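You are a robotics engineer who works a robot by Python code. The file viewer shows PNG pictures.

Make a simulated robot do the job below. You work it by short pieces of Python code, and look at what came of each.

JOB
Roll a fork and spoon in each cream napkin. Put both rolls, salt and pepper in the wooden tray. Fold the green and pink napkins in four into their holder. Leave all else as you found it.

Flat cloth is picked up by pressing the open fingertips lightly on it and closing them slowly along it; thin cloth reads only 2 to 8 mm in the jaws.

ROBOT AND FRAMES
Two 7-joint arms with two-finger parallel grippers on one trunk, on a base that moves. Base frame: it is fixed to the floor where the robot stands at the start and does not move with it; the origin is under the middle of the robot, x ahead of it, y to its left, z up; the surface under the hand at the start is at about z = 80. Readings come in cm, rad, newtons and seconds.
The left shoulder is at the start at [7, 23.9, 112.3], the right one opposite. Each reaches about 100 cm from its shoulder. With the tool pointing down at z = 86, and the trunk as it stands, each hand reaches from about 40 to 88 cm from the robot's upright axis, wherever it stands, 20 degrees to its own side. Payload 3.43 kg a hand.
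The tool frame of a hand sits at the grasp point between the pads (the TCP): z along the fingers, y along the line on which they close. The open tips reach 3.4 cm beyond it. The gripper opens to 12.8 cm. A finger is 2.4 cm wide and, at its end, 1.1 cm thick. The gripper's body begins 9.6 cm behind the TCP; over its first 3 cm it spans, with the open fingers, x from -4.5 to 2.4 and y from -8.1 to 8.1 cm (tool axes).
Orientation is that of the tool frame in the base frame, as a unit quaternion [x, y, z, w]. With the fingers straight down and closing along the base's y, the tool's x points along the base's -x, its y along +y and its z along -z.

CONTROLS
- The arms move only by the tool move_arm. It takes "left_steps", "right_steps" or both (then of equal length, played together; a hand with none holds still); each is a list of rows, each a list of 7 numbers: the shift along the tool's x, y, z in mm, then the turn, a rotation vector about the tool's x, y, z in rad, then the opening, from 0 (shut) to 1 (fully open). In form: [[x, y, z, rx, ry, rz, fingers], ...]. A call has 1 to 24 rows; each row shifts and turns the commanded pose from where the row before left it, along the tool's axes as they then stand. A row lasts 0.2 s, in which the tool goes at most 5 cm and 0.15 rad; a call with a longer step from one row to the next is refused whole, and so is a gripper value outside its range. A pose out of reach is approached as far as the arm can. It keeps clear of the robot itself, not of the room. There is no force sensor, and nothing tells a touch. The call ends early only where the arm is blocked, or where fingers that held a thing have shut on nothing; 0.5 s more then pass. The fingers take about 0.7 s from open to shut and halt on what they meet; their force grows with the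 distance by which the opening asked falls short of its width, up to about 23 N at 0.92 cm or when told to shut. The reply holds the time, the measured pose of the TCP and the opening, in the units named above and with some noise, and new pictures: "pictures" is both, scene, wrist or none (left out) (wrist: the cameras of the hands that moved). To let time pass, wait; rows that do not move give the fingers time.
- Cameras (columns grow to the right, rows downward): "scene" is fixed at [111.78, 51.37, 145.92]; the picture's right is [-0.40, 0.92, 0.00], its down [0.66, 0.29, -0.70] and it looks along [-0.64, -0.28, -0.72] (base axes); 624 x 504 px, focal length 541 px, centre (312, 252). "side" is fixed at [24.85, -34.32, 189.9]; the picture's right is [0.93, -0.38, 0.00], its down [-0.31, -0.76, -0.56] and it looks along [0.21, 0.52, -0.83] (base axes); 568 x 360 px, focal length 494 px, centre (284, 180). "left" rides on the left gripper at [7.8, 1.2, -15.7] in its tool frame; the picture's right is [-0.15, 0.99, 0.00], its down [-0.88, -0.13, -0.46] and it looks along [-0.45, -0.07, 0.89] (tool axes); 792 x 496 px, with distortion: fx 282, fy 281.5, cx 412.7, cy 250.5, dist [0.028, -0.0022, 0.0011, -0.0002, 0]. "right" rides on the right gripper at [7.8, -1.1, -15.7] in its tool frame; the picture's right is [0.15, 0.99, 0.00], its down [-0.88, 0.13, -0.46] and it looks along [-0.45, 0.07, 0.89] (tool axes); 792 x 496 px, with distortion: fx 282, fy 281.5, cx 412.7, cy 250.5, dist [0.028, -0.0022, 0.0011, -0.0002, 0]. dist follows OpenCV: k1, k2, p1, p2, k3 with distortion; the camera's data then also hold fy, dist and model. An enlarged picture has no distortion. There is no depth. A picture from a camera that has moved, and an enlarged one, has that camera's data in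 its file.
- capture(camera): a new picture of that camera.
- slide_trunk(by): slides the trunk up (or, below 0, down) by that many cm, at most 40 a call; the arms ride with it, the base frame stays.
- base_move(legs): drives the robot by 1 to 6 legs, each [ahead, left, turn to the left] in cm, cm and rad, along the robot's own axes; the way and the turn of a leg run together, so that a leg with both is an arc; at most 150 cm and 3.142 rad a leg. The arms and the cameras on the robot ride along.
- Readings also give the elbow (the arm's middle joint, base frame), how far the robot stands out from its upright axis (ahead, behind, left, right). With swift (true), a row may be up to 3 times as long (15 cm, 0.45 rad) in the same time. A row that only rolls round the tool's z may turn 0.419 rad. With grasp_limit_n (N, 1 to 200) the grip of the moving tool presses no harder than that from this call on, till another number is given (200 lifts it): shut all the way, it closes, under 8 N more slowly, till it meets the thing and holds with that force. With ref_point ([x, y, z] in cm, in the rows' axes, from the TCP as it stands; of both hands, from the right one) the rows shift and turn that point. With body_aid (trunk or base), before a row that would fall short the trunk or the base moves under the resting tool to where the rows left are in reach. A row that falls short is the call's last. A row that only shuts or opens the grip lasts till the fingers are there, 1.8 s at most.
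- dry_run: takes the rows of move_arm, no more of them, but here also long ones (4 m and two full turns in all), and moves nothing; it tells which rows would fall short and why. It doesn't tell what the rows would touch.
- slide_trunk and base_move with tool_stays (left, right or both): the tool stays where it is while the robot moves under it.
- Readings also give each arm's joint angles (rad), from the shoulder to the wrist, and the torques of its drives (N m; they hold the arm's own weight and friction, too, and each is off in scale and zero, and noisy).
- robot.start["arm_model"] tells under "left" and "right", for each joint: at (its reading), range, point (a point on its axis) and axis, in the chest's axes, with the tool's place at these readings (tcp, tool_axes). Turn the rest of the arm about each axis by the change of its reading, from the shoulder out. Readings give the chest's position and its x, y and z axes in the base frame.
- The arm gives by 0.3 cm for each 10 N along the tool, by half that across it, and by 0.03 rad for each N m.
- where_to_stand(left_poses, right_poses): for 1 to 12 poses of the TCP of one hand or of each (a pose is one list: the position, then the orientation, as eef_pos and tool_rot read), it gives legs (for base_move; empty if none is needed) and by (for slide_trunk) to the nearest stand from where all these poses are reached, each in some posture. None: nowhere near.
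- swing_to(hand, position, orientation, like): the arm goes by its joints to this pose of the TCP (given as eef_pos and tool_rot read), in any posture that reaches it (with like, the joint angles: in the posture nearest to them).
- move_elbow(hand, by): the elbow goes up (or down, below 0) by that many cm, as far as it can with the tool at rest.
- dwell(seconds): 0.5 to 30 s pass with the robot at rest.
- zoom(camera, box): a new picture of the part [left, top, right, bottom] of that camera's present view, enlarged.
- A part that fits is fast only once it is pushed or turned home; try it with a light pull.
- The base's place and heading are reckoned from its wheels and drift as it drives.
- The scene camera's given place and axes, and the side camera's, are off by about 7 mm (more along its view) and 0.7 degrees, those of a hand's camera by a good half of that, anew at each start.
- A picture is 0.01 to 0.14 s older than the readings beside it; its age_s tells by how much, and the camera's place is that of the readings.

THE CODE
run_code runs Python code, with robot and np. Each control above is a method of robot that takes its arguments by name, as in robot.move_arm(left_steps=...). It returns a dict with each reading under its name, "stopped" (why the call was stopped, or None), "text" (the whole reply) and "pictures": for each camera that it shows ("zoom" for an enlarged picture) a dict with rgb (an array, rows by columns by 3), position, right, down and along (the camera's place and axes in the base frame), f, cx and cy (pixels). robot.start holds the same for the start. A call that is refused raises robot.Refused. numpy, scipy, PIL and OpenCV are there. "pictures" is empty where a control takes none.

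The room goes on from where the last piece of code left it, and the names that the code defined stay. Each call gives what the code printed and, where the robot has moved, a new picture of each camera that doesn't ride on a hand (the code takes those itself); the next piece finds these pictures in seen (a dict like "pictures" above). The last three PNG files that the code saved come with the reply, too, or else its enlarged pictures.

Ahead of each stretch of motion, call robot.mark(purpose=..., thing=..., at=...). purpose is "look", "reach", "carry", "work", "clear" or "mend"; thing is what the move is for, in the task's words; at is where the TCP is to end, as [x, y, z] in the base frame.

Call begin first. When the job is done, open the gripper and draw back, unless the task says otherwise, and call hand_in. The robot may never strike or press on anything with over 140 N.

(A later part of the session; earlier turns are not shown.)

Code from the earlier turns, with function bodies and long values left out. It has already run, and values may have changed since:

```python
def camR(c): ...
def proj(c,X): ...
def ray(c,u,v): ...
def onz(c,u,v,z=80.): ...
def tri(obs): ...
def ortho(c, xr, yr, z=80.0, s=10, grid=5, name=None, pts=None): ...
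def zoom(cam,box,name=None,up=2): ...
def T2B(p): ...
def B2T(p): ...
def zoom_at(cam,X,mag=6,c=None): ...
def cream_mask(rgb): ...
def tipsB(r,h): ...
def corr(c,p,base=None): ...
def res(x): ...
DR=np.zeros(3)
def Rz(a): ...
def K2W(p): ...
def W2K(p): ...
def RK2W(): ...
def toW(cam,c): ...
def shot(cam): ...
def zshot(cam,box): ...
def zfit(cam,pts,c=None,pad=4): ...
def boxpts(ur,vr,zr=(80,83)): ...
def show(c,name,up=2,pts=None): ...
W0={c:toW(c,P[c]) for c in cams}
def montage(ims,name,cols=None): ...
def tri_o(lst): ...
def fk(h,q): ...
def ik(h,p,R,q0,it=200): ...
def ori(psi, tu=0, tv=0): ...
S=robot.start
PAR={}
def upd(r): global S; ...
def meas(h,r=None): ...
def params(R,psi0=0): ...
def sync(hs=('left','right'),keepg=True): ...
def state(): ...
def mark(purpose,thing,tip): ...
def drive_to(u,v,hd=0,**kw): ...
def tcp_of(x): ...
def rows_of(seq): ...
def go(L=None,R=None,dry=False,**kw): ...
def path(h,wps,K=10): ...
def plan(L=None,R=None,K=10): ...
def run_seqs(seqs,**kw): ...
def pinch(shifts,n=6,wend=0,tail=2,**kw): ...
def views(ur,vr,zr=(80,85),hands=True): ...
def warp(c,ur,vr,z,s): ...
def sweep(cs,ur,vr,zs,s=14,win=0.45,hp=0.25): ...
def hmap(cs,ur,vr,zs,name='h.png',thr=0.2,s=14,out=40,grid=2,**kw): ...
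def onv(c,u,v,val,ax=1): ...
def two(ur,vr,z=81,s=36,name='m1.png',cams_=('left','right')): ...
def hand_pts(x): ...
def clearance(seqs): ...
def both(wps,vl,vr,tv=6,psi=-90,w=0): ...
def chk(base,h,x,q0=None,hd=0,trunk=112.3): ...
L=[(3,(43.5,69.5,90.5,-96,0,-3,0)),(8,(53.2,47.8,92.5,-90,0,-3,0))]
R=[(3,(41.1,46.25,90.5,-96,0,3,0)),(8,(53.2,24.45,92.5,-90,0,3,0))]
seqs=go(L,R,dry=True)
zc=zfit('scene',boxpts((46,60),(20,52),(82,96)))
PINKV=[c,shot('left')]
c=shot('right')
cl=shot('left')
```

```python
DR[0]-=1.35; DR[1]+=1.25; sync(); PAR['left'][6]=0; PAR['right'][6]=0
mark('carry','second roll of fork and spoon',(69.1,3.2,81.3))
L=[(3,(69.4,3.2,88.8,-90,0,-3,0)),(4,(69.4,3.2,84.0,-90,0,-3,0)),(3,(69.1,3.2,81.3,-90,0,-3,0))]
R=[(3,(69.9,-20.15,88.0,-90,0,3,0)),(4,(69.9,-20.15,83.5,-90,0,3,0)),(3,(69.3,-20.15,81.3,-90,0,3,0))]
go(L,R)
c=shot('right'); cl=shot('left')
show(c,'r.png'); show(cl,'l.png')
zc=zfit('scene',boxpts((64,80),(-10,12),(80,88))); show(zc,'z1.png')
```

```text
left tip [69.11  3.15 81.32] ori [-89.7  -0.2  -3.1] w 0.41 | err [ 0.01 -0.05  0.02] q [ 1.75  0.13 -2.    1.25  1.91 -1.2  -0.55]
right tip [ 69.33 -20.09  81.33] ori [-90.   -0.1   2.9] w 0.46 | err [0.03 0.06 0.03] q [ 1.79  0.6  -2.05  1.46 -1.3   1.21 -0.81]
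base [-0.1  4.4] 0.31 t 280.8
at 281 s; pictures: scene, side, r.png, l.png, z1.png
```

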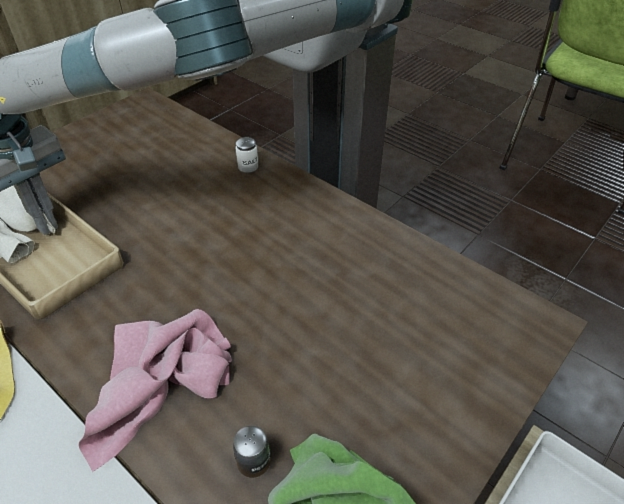

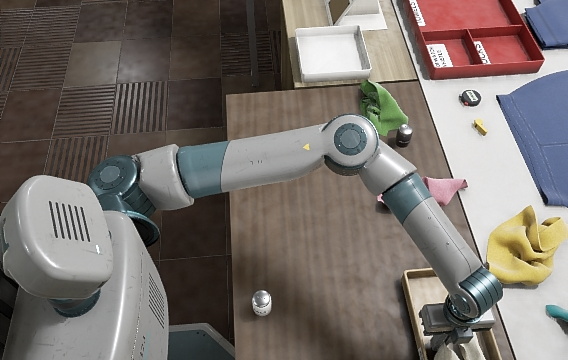

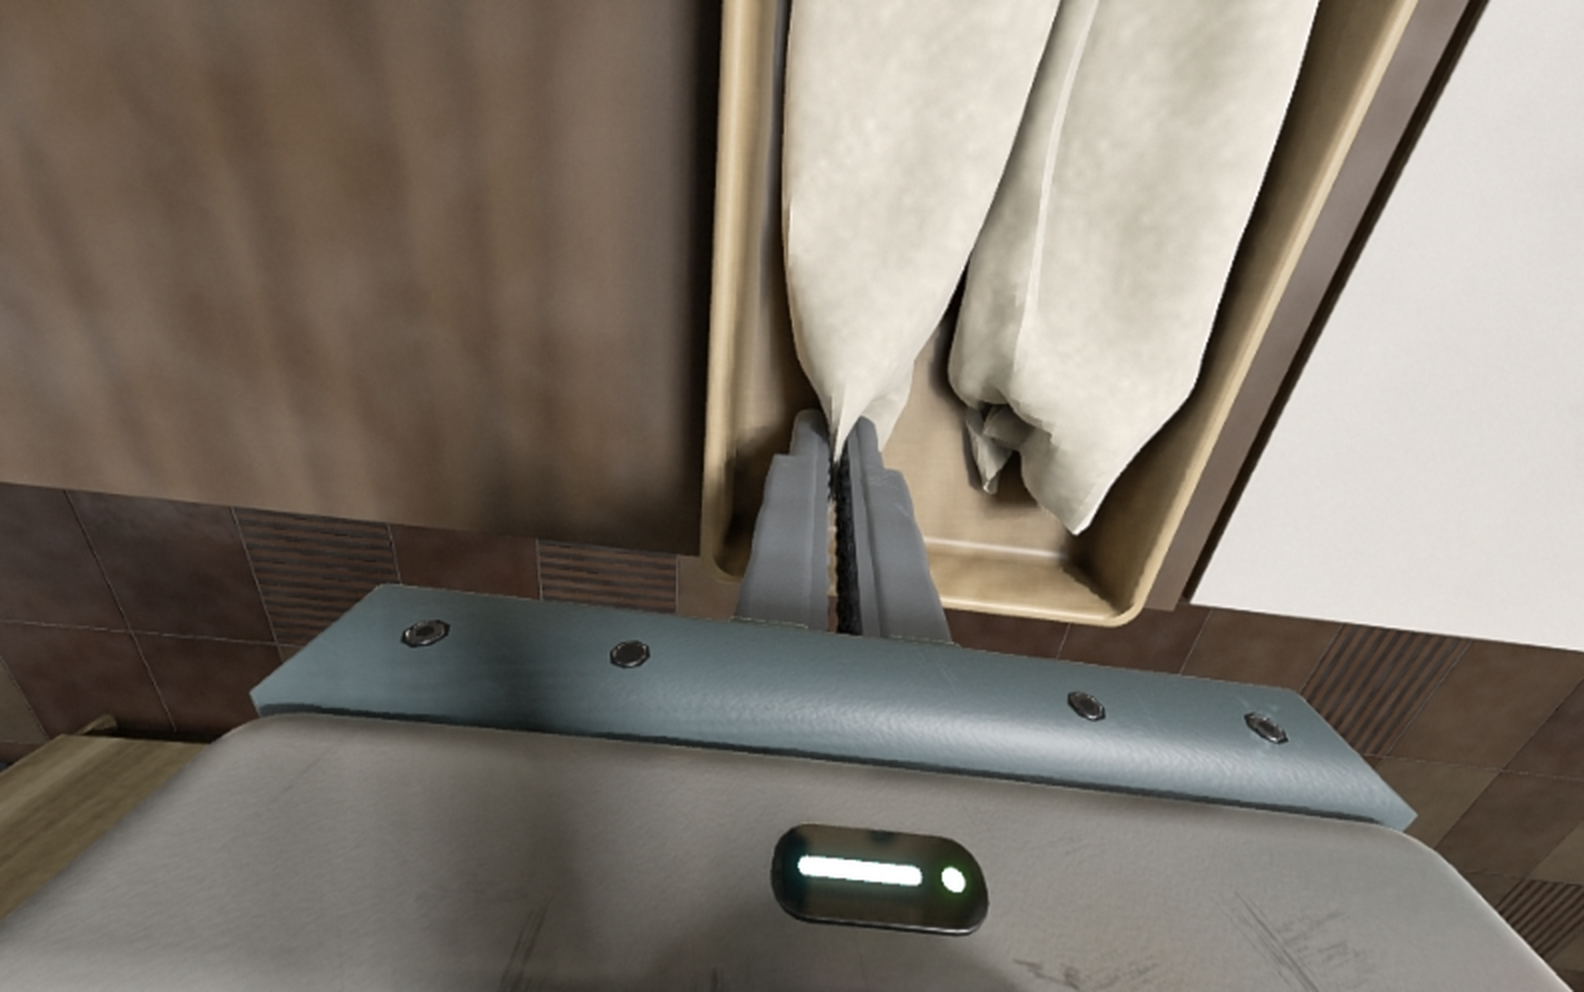

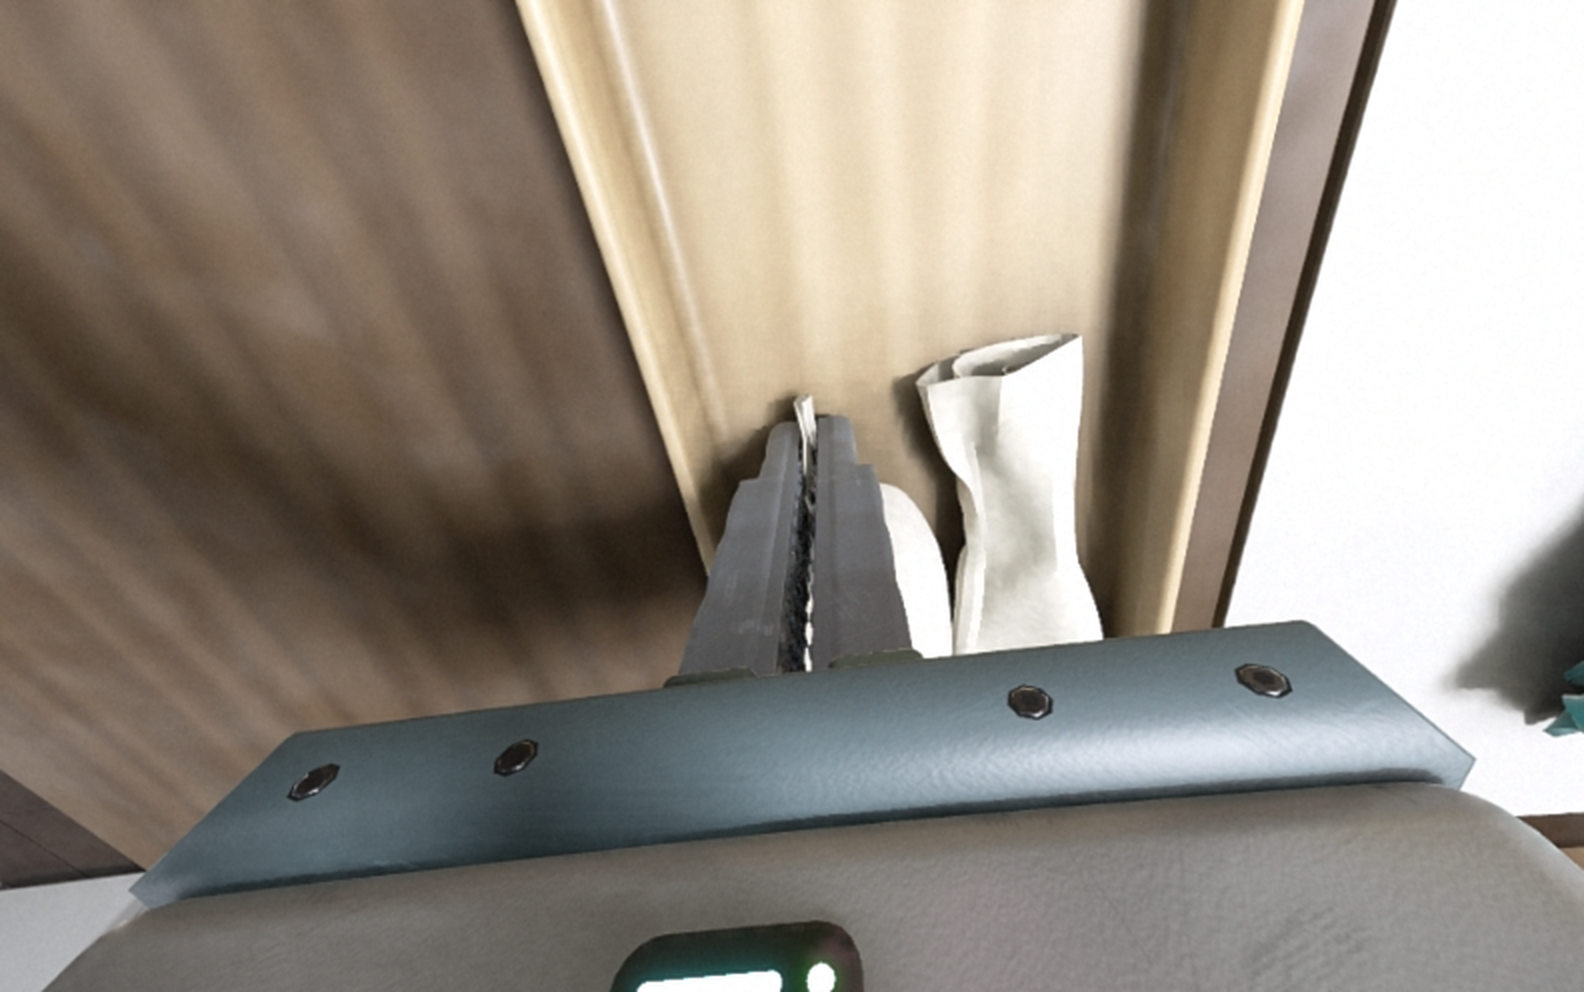

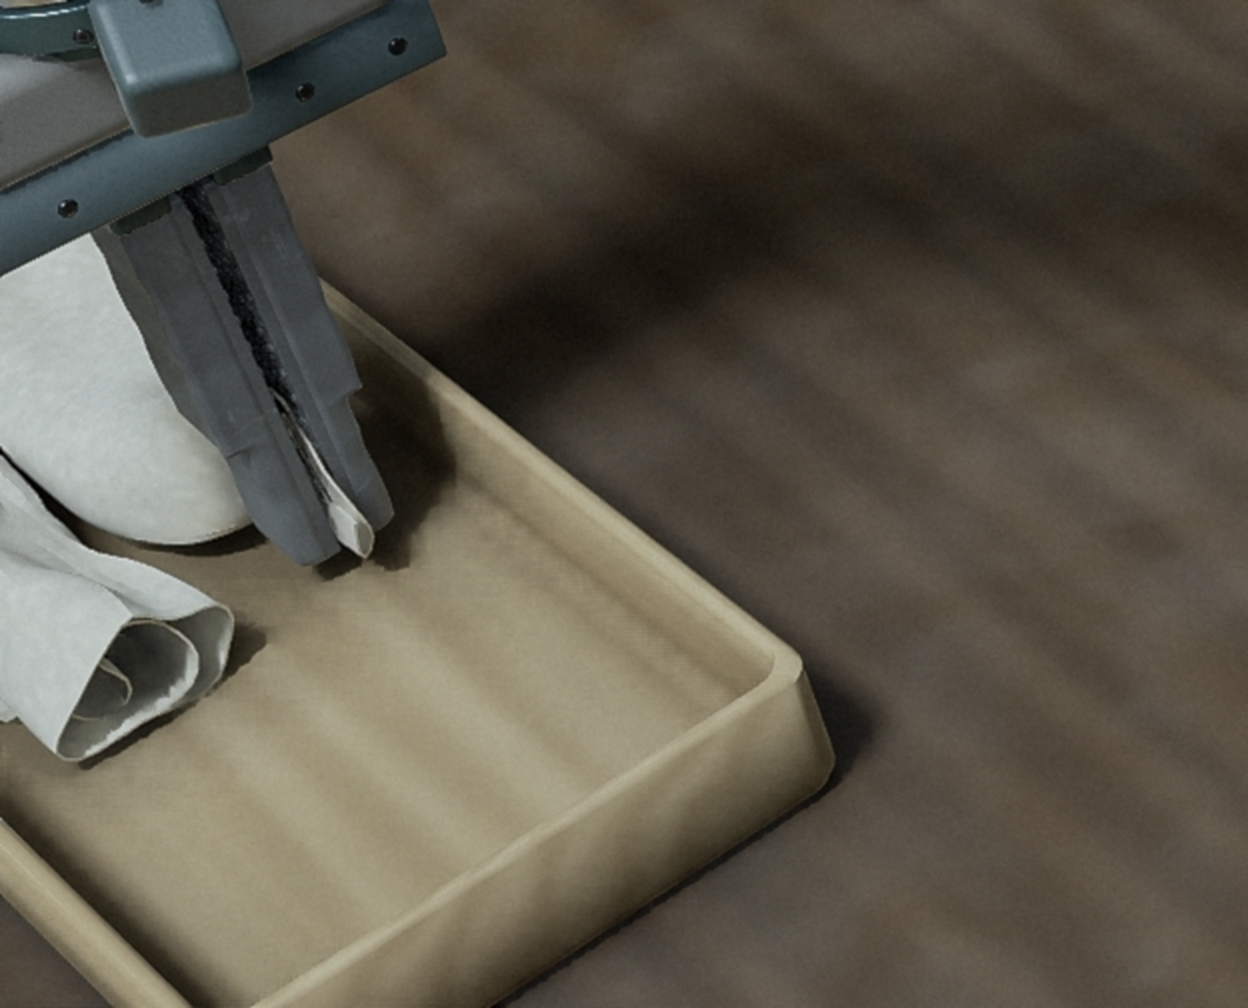

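```python
zs=zfit('scene',boxpts((28,36),(11,19),(80,89))); zd=zfit('side',boxpts((28,36),(11,19),(80,89)))
zp=zfit('scene',boxpts((70,79),(54,63),(80,89)))
a=[ortho(z_,(26,38),(9,21),z=87.0,s=40,grid=1) for z_ in (zs,zd)]
b=[ortho(z_,(68,81),(52,65),z=87.0,s=40,grid=1) for z_ in (zp,W0['side'])]
try:
    montage(a+b,'m1.png')
except Exception as e: print(e)
show(zs,'z1.png'); show(zp,'z2.png')
for psi in (-90,-60,-45):
    chk((-0.1,4.4),'left',(74.5,58.5,83.5,psi,0,0,7))
    chk((-0.1,4.4),'left',(74.5,58.5,83.5,psi,6,4,7))
for psi in (-90,-45,0):
    chk((-0.1,4.4),'right',(32,15,83.5,psi,0,0,7))
print({k:S[k] for k in S if k not in ('pictures','text')})
```

```text
(-0.1, 4.4) left (74.5, 58.5, 83.5, -90, 0, 0, 7) [ 1.69  0.7  -2.05  0.7   1.94 -1.39 -1.63] err 0.0 0.0 elbow [ 41.  53. 115.]
(-0.1, 4.4) left (74.5, 58.5, 83.5, -90, 6, 4, 7) [ 1.76  0.79 -2.11  0.97  1.83 -1.24 -1.46] err 0.0 0.0 elbow [ 38.  57. 117.]
(-0.1, 4.4) left (74.5, 58.5, 83.5, -60, 0, 0, 7) [ 1.71  0.69 -2.1   0.7   1.98 -1.38 -1.11] err 0.0 0.0 elbow [ 41.  53. 116.]
(-0.1, 4.4) left (74.5, 58.5, 83.5, -60, 6, 4, 7) [ 1.78  0.79 -2.15  0.97  1.87 -1.22 -0.94] err 0.0 0.0 elbow [ 38.  56. 118.]
(-0.1, 4.4) left (74.5, 58.5, 83.5, -45, 0, 0, 7) [ 1.71  0.69 -2.13  0.7   2.01 -1.37 -0.86] err 0.0 0.0 elbow [ 41.  53. 116.]
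(-0.1, 4.4) left (74.5, 58.5, 83.5, -45, 6, 4, 7) [ 1.79  0.78 -2.18  0.97  1.88 -1.21 -0.68] err 0.0 0.0 elbow [ 38.  56. 118.]
(-0.1, 4.4) right (32, 15, 83.5, -90, 0, 0, 7) [ 1.92 -0.13 -1.89  2.15 -1.45  1.09  0.62] err 0.0 0.0 elbow [ 46. -11. 126.]
(-0.1, 4.4) right (32, 15, 83.5, -45, 0, 0, 7) [ 1.89 -0.12 -1.87  2.15 -1.47  1.13 -0.16] err 0.0 0.0 elbow [ 47. -12. 125.]
(-0.1, 4.4) right (32, 15, 83.5, 0, 0, 0, 7) [ 1.86 -0.11 -1.84  2.15 -1.48  1.17 -0.94] err 0.0 0.0 elbow [ 47. -12. 124.]
{'stopped': None, 'clock': 280.8, 'left_eef_pos': [66.95, -18.86, 84.71], 'left_tool_rot': [0.805, 0.593, -0.023, 0.015], 'left_gripper_width': 0.41, 'left_joint angles': [1.747, 0.129, -2.005, 1.255, 1.908, -1.197, -0.545], 'left_joint torques': [30.72, -0.12, 5.21, -3.58, 0.1, 0.05, -0.09], 'left_elbow': [56.4, 13.2, 118.5], 'right_eef_pos': [60.06, -41.43, 84.73], 'right_tool_rot': [0.806, 0.591, 0.02, -0.016], 'right_gripper_width': 0.46, 'right_joint angles': [1.791, 0.602, -2.054, 1.457, -1.304, 1.206, -0.806], 'right_joint torques': [33.49, -2.56, 12.14, -2.31, 0.13, 0.04, -0.17], 'right_elbow': [29.2, -54.1, 118.8], "left joints allow a turn about the tool's z of": [2.443, -3.84], "right joints allow a turn about the tool's z of": [4.014, -2.094], 'trunk travel left (down, up)': [-60.3, 33.7], 'robot x, y, heading': [1.21, 2.94, -0.3], 'stands out': [76.0, 30.0, 35.0, 55.0], 'chest position': [1.88, 2.3, 112.26], 'chest axes': [[0.955, -0.2965, -0.005], [0.2965, 0.955, 0.001], [0.0045, -0.0024, 1.0]]}
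at 281 s; pictures: z1.png, z2.png
```

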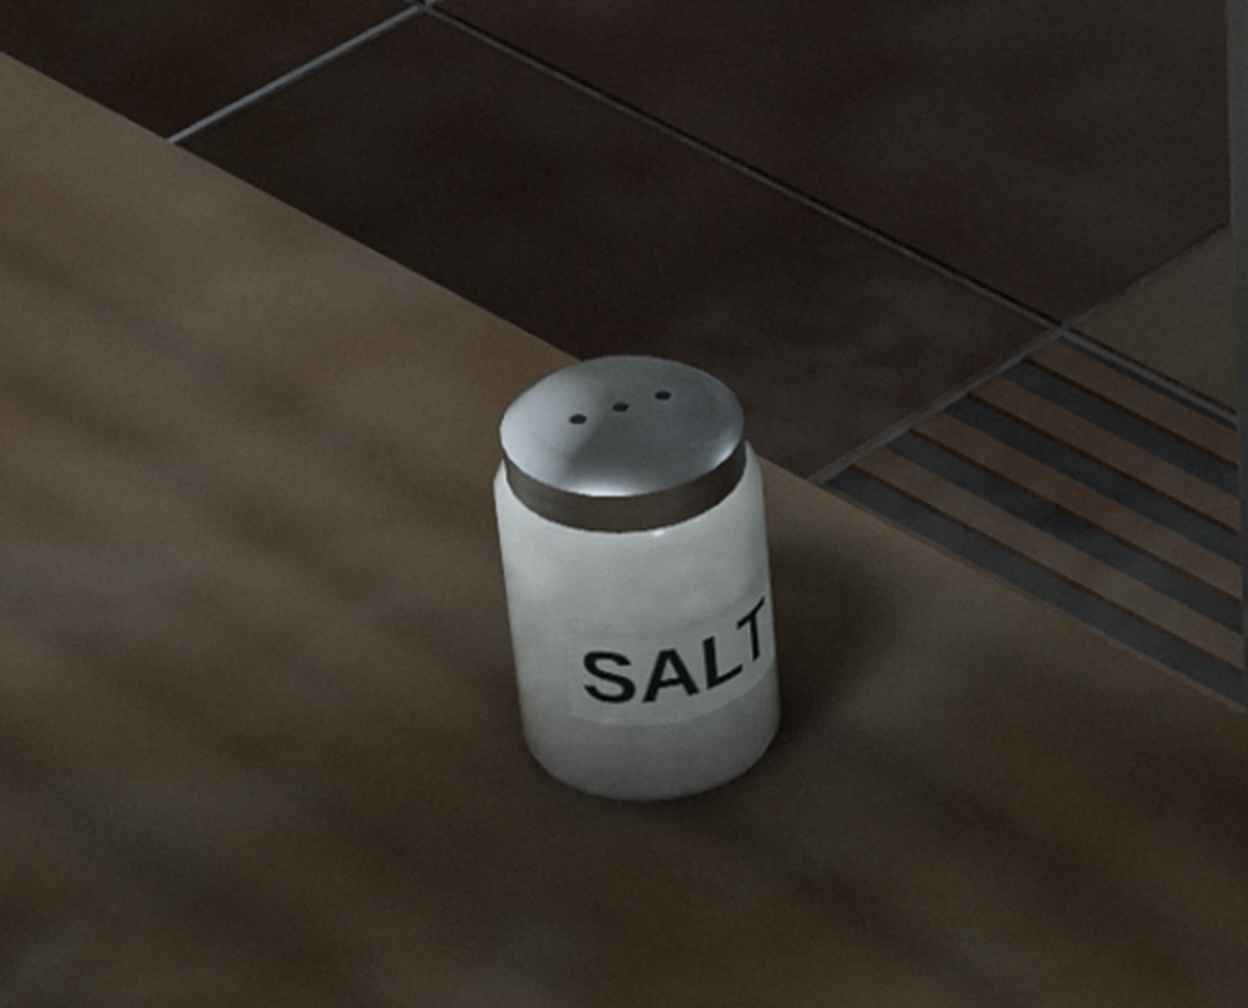

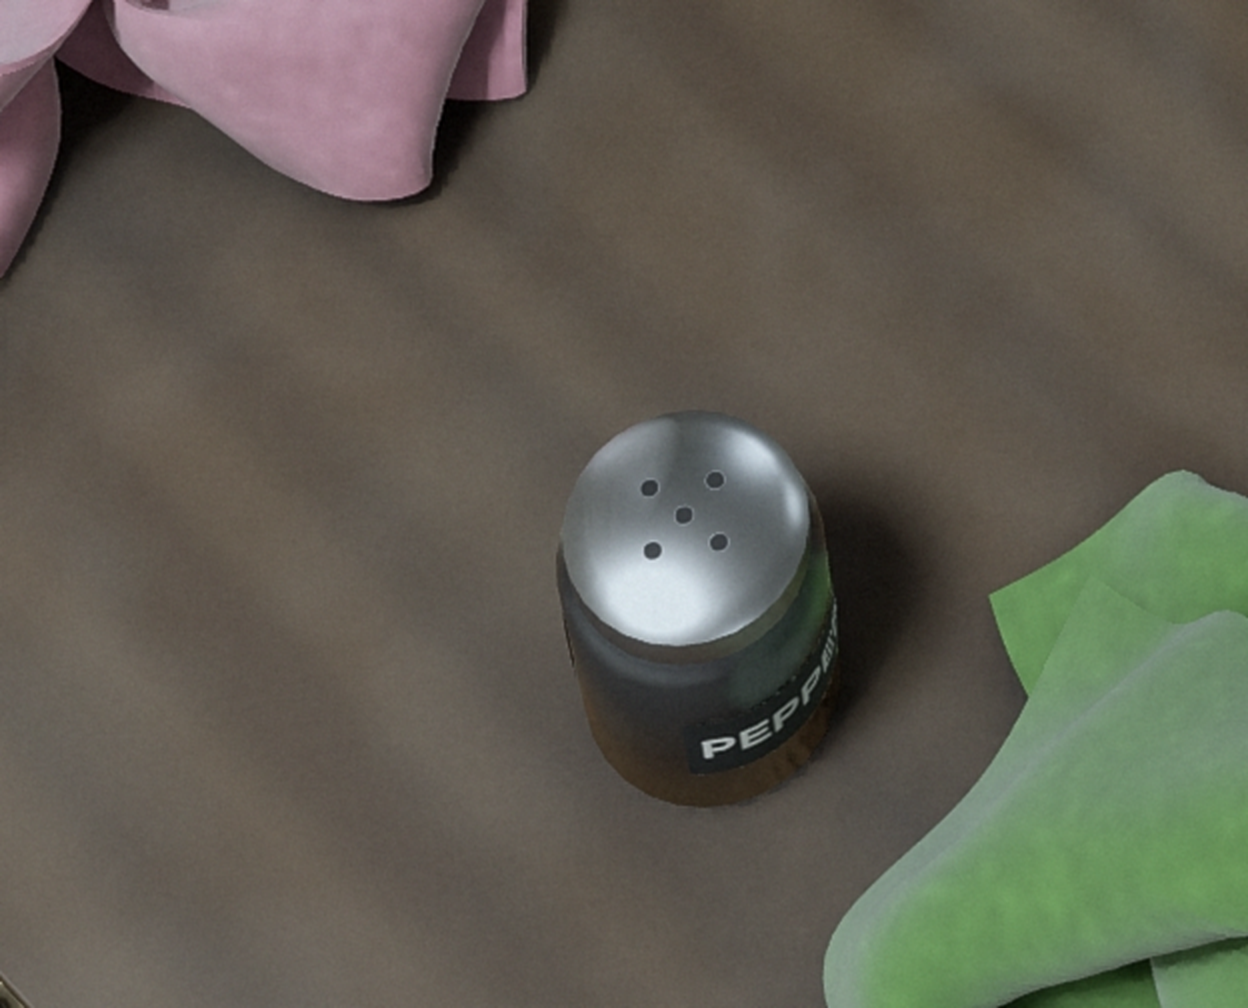

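```python
print(zs['rgb'].shape, zp['rgb'].shape, PINKV[0]['rgb'].shape)
sc=lambda c,W_: c['rgb'].shape[1]/W_
k=sc(zs,1248)
print(tri([(zs,620*k,407*k),(PINKV[0],399/2,524/2)]))
for z in (86.5,87,87.5,88): print(z,onz(zs,620*k,407*k,z),onz(zp,684*k,515*k,z))
# base circles
print(onz(zp,705*k,807*k,80),onz(zs,650*k,800*k,80))
```

```text
(504, 624, 3) (504, 624, 3) (496, 792, 3)
(array([32.14342897, 14.5435229 , 85.86186836]), array([0.24, 0.24]))
86.5 [32.46079025 15.23629221 86.5       ] [74.4288745  59.43280917 86.5       ]
87 [32.94500781 15.7982681  87.        ] [74.56705243 59.63037133 87.        ]
87.5 [33.42922537 16.360244   87.5       ] [74.70523035 59.82793348 87.5       ]
88 [33.91344293 16.92221989 88.        ] [74.84340828 60.02549563 88.        ]
[75.84944266 60.64651107 80.        ] [33.48793895 16.20902728 80.        ]
at 281 s; pictures: none, as the robot has not moved
```

```python
mark('clear','second roll of fork and spoon',(69.1,3.6,89))
L=[(1,(69.1,3.2,81.4,-90,0,-3,0.9)),(3,(69.1,3.3,81.7,-90,0,-3,3.5)),(3,(69.1,4.2,89.5,-90,0,-3,3.8))]
R=[(1,(69.3,-20.15,81.4,-90,0,3,0.9)),(3,(69.3,-20.2,81.7,-90,0,3,3.5)),(3,(69.3,-20.4,89.5,-90,0,3,3.8))]
go(L,R)
c=shot('right'); cl=shot('left')
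show(c,'r.png'); show(cl,'l.png')
L2=[(7,(72,34,94,-85,0,0,7)),(7,(74.4,59.1,89,-80,0,0,7.2))]
R2=[(7,(52,-4,94,-70,0,0,7)),(7,(32.15,14.6,89,-45,0,0,7.2))]
seqs=go(L2,R2,dry=True); print(clearance(seqs))
```

```text
left tip [69.1   4.19 89.5 ] ori [-89.7   0.   -3.3] w 3.82 | err [-0.   -0.01 -0.  ] q [ 1.86  0.16 -1.96  1.28  1.98 -1.29 -0.56]
right tip [ 69.28 -20.25  89.6 ] ori [-89.9   0.1   2.9] w 3.84 | err [-0.02  0.15  0.1 ] q [ 1.91  0.61 -2.03  1.46 -1.23  1.31 -0.83]
base [-0.1  4.4] 0.31 t 283.0
left rows 15 max step 43.0 0.015
right rows 15 max step 40.2 0.063
every row is in reach
[10.8 12.4 14.  15.9 18.  20.4 23.1 25.7 28.4 31.3 34.4 36.3 38.3 40.5
 42.8 45.3]
at 283 s; pictures: scene, side, r.png, l.png
```

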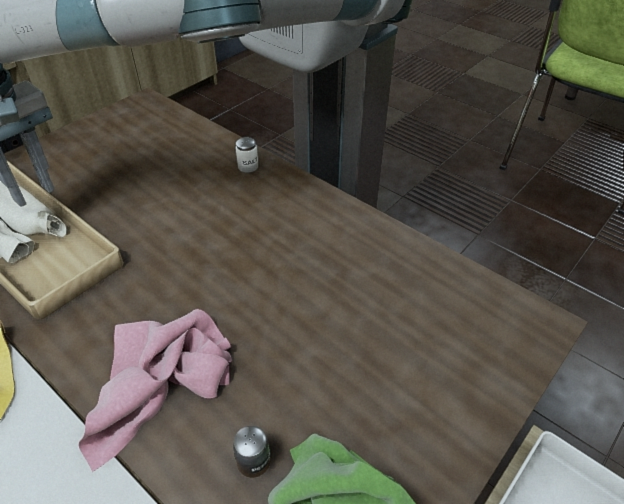

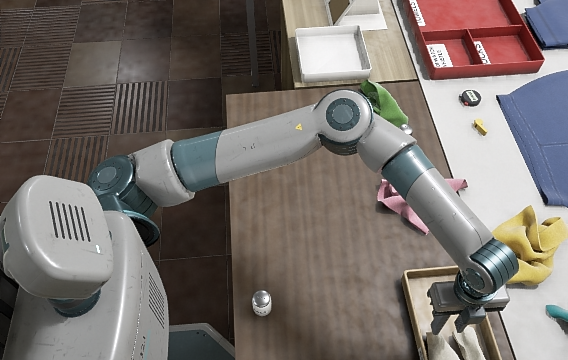

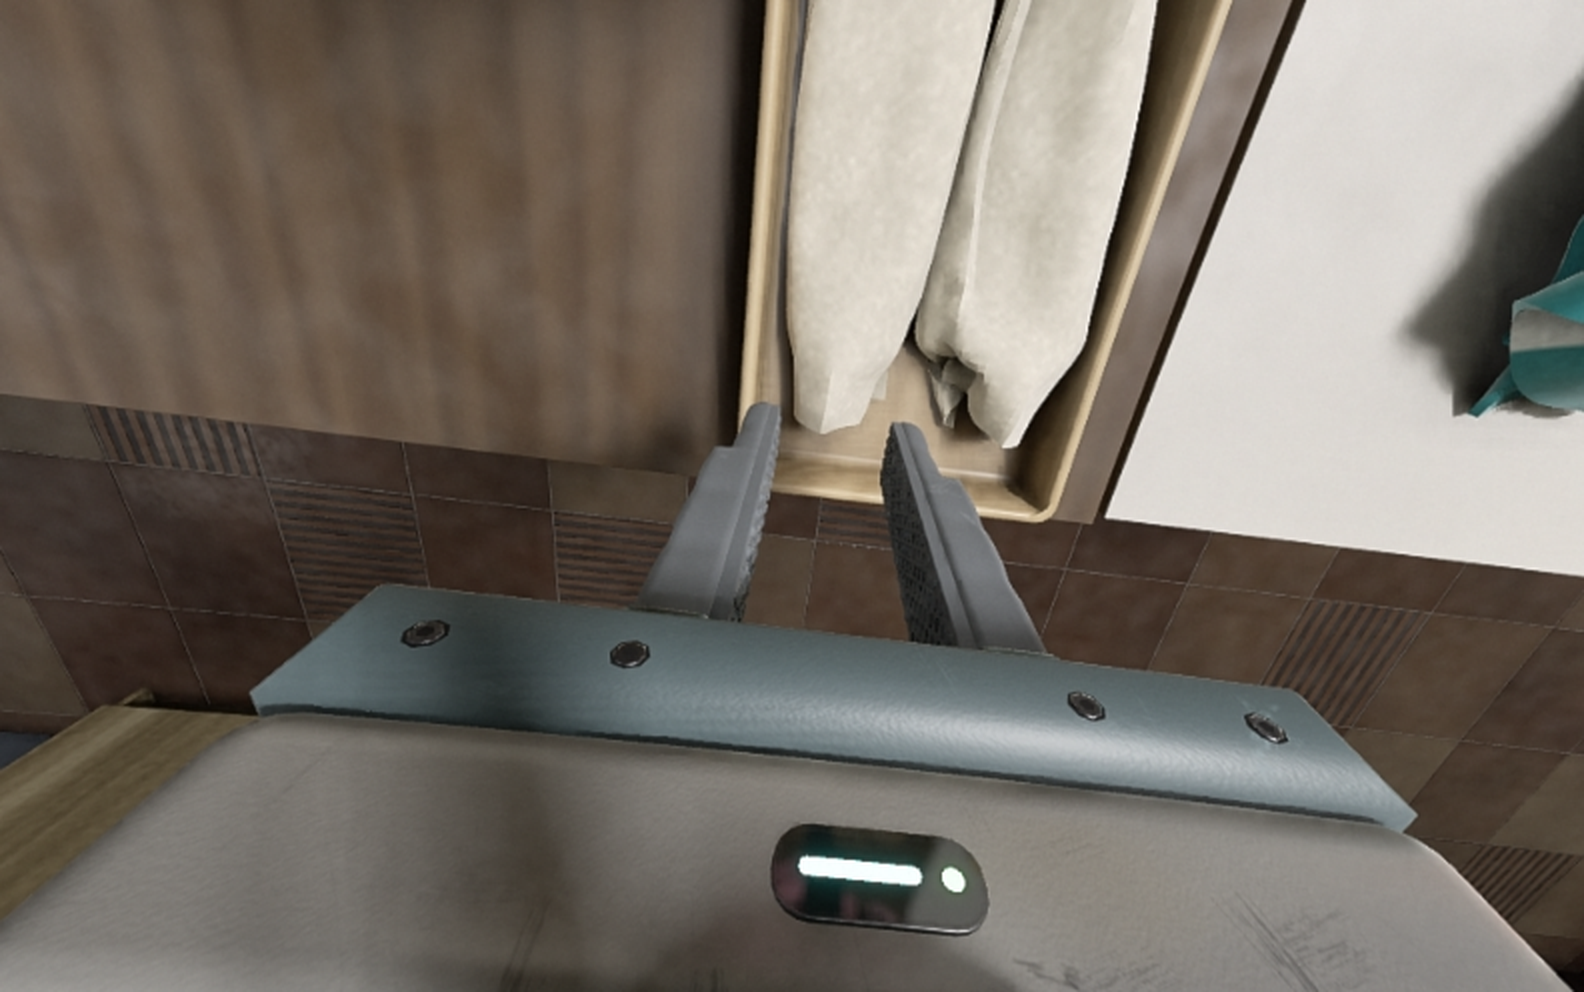

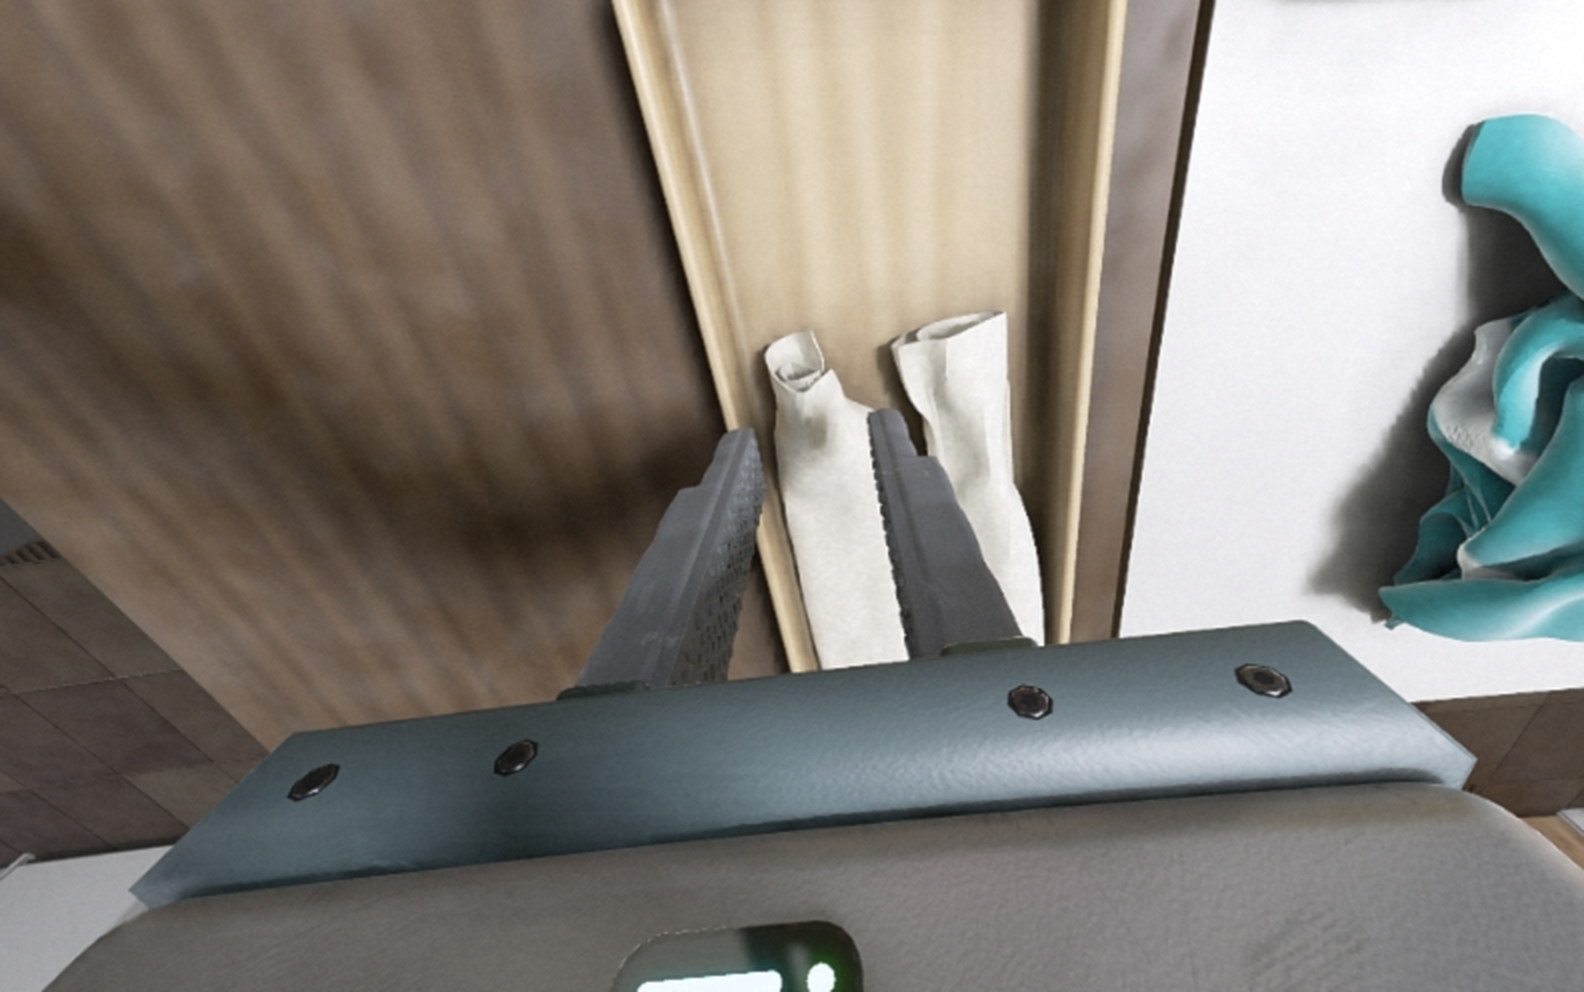

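```python
TRAYV=[c,cl]
mark('reach','pepper (left hand) and salt (right hand)',(74.4,59.1,82))
go(L2,R2)
c=shot('right'); cl=shot('left')
GREENV=[cl]
ortho(c,(26,38),(9,21),z=86.0,s=50,grid=1,name='o1.png')
ortho(cl,(68,81),(52,65),z=86.0,s=50,grid=1,name='o2.png')
show(cl,'l.png')
```

```text
left tip [74.34 59.31 88.87] ori [-80.    0.1  -0.1] w 7.1 | err [-0.06  0.21 -0.13] q [ 1.79  0.73 -2.03  0.74  1.91 -1.48 -1.44]
right tip [32.18 14.75 89.01] ori [-45.1  -0.1  -0.2] w 7.03 | err [0.03 0.15 0.01] q [ 2.04 -0.09 -1.8   2.16 -1.31  1.1  -0.22]
base [-0.1  4.4] 0.31 t 287.3
at 287 s; pictures: scene, side, o1.png, o2.png, l.png
```

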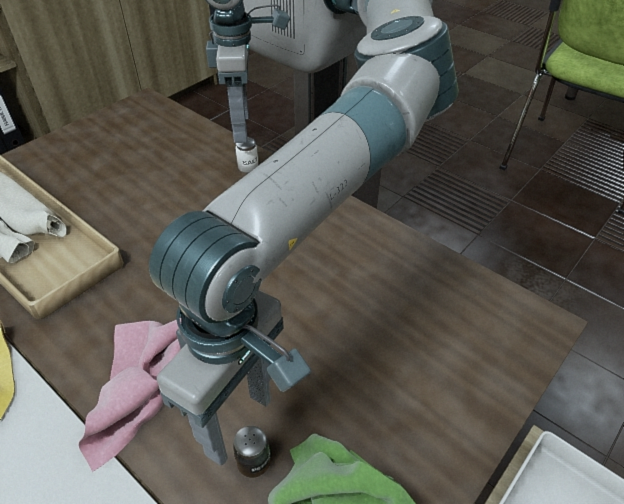

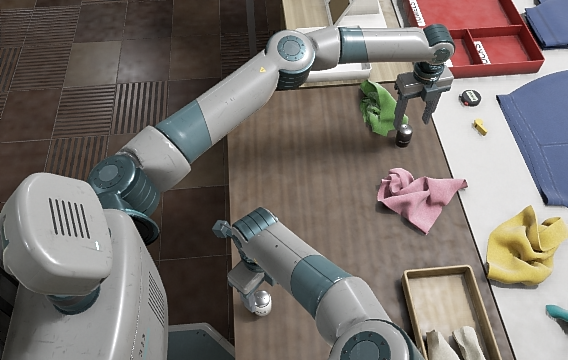

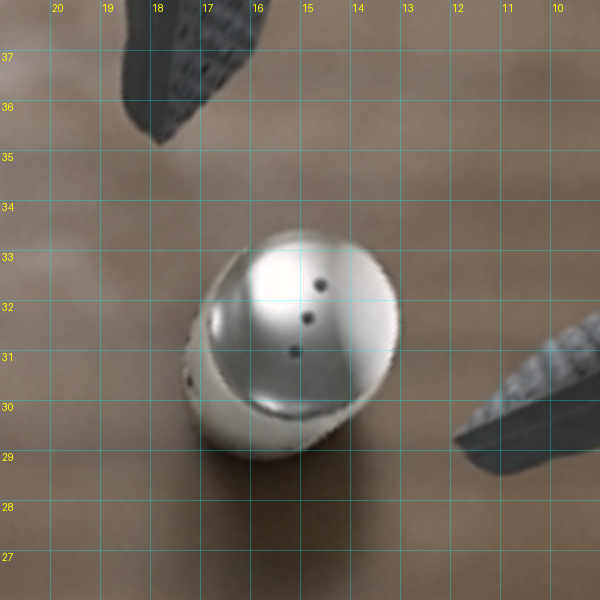

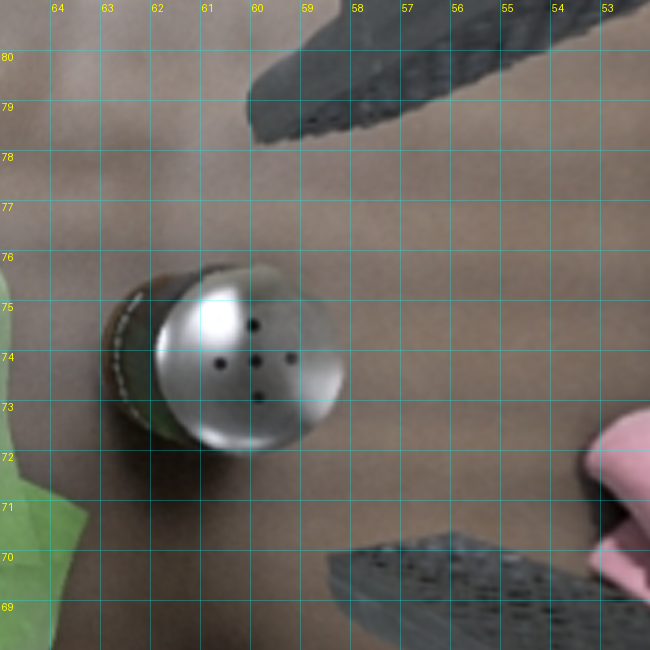

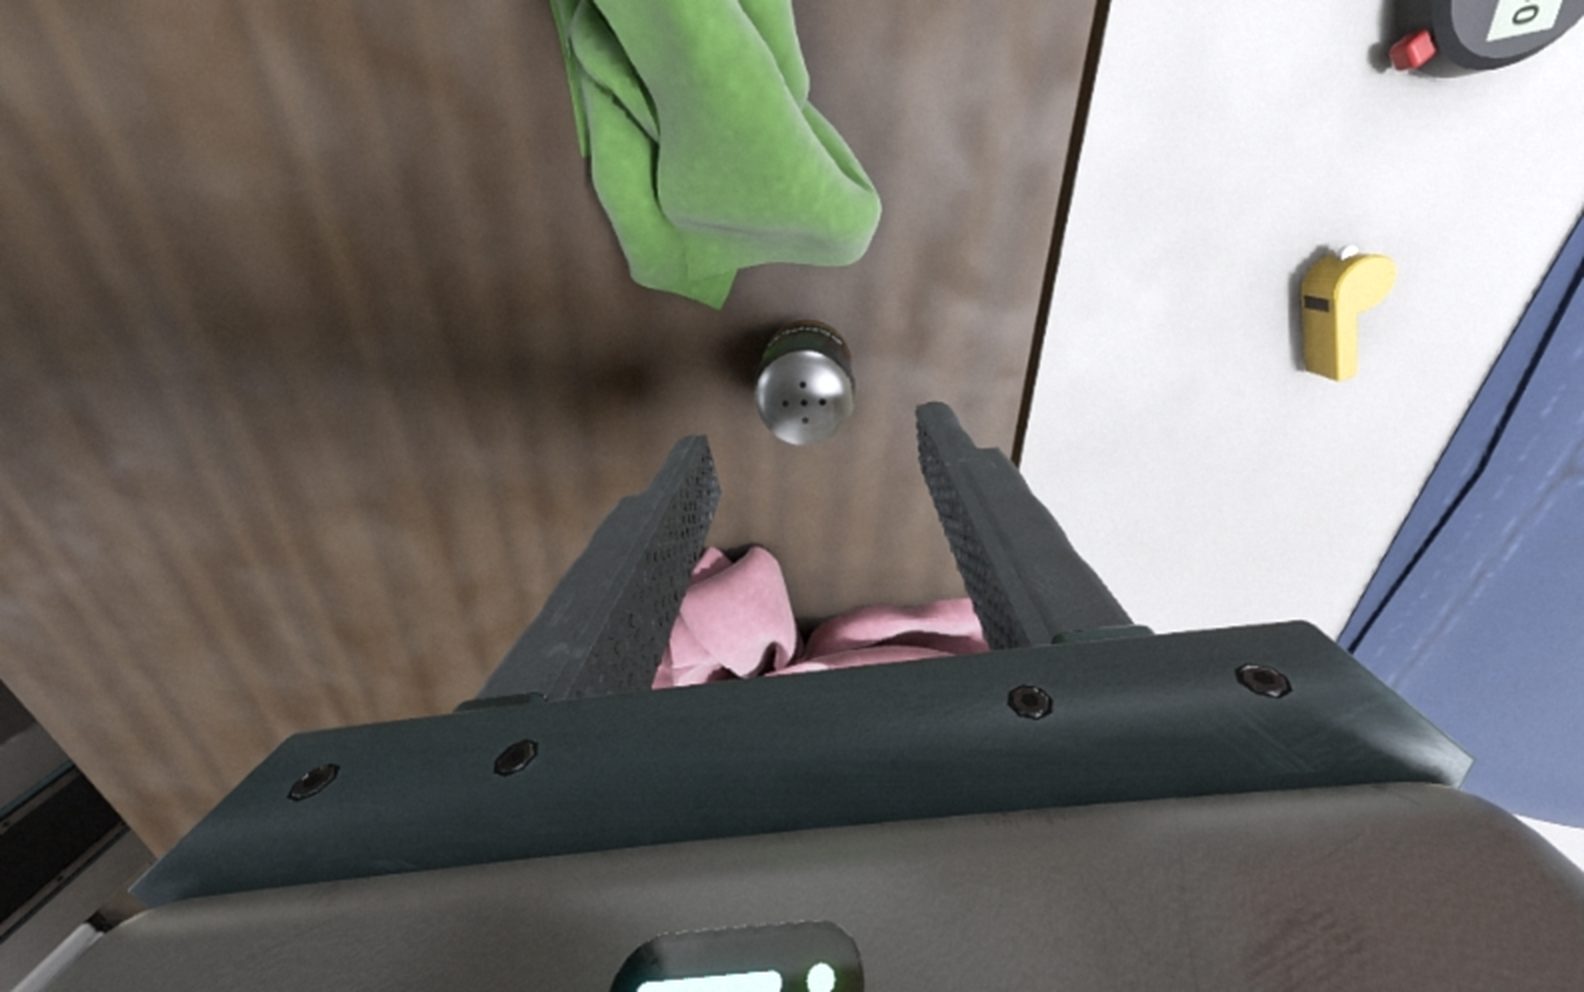

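```python
L=[(2,(73.85,59.85,86.3,-80,0,0,7.0)),(3,(73.85,59.85,82.2,-80,0,0,6.2))]
R=[(2,(31.65,14.87,86.3,-45,0,0,7.0)),(3,(31.65,14.87,82.2,-45,0,0,6.2))]
go(L,R)
go([(1,(None,None,None,None,None,None,2.5))],[(1,(None,None,None,None,None,None,2.5))],grasp_limit_n=12)
c=shot('right'); cl=shot('left')
show(c,'r.png'); show(cl,'l.png')
```

```text
left tip [73.76 59.92 82.17] ori [-80.   -0.1  -0.2] w 6.19 | err [-0.09  0.07 -0.03] q [ 1.7   0.75 -2.05  0.76  1.93 -1.37 -1.44]
right tip [31.69 15.01 82.16] ori [-45.2   0.2  -0.1] w 6.13 | err [ 0.04  0.14 -0.04] q [ 1.94 -0.16 -1.92  2.17 -1.48  1.04 -0.11]
base [-0.1  4.4] 0.31 t 289.8
left tip [73.79 59.83 82.16] ori [-80.   -0.2  -0.3] w 4.12 | err [-0.06 -0.02 -0.04] q [ 1.7   0.74 -2.05  0.76  1.92 -1.38 -1.44]
right tip [31.7  15.02 82.18] ori [-45.2   0.   -0.5] w 4.12 | err [ 0.05  0.15 -0.02] q [ 1.94 -0.16 -1.92  2.17 -1.47  1.04 -0.12]
base [-0.1  4.4] 0.31 t 291.4
at 291 s; pictures: scene, side, r.png, l.png
```

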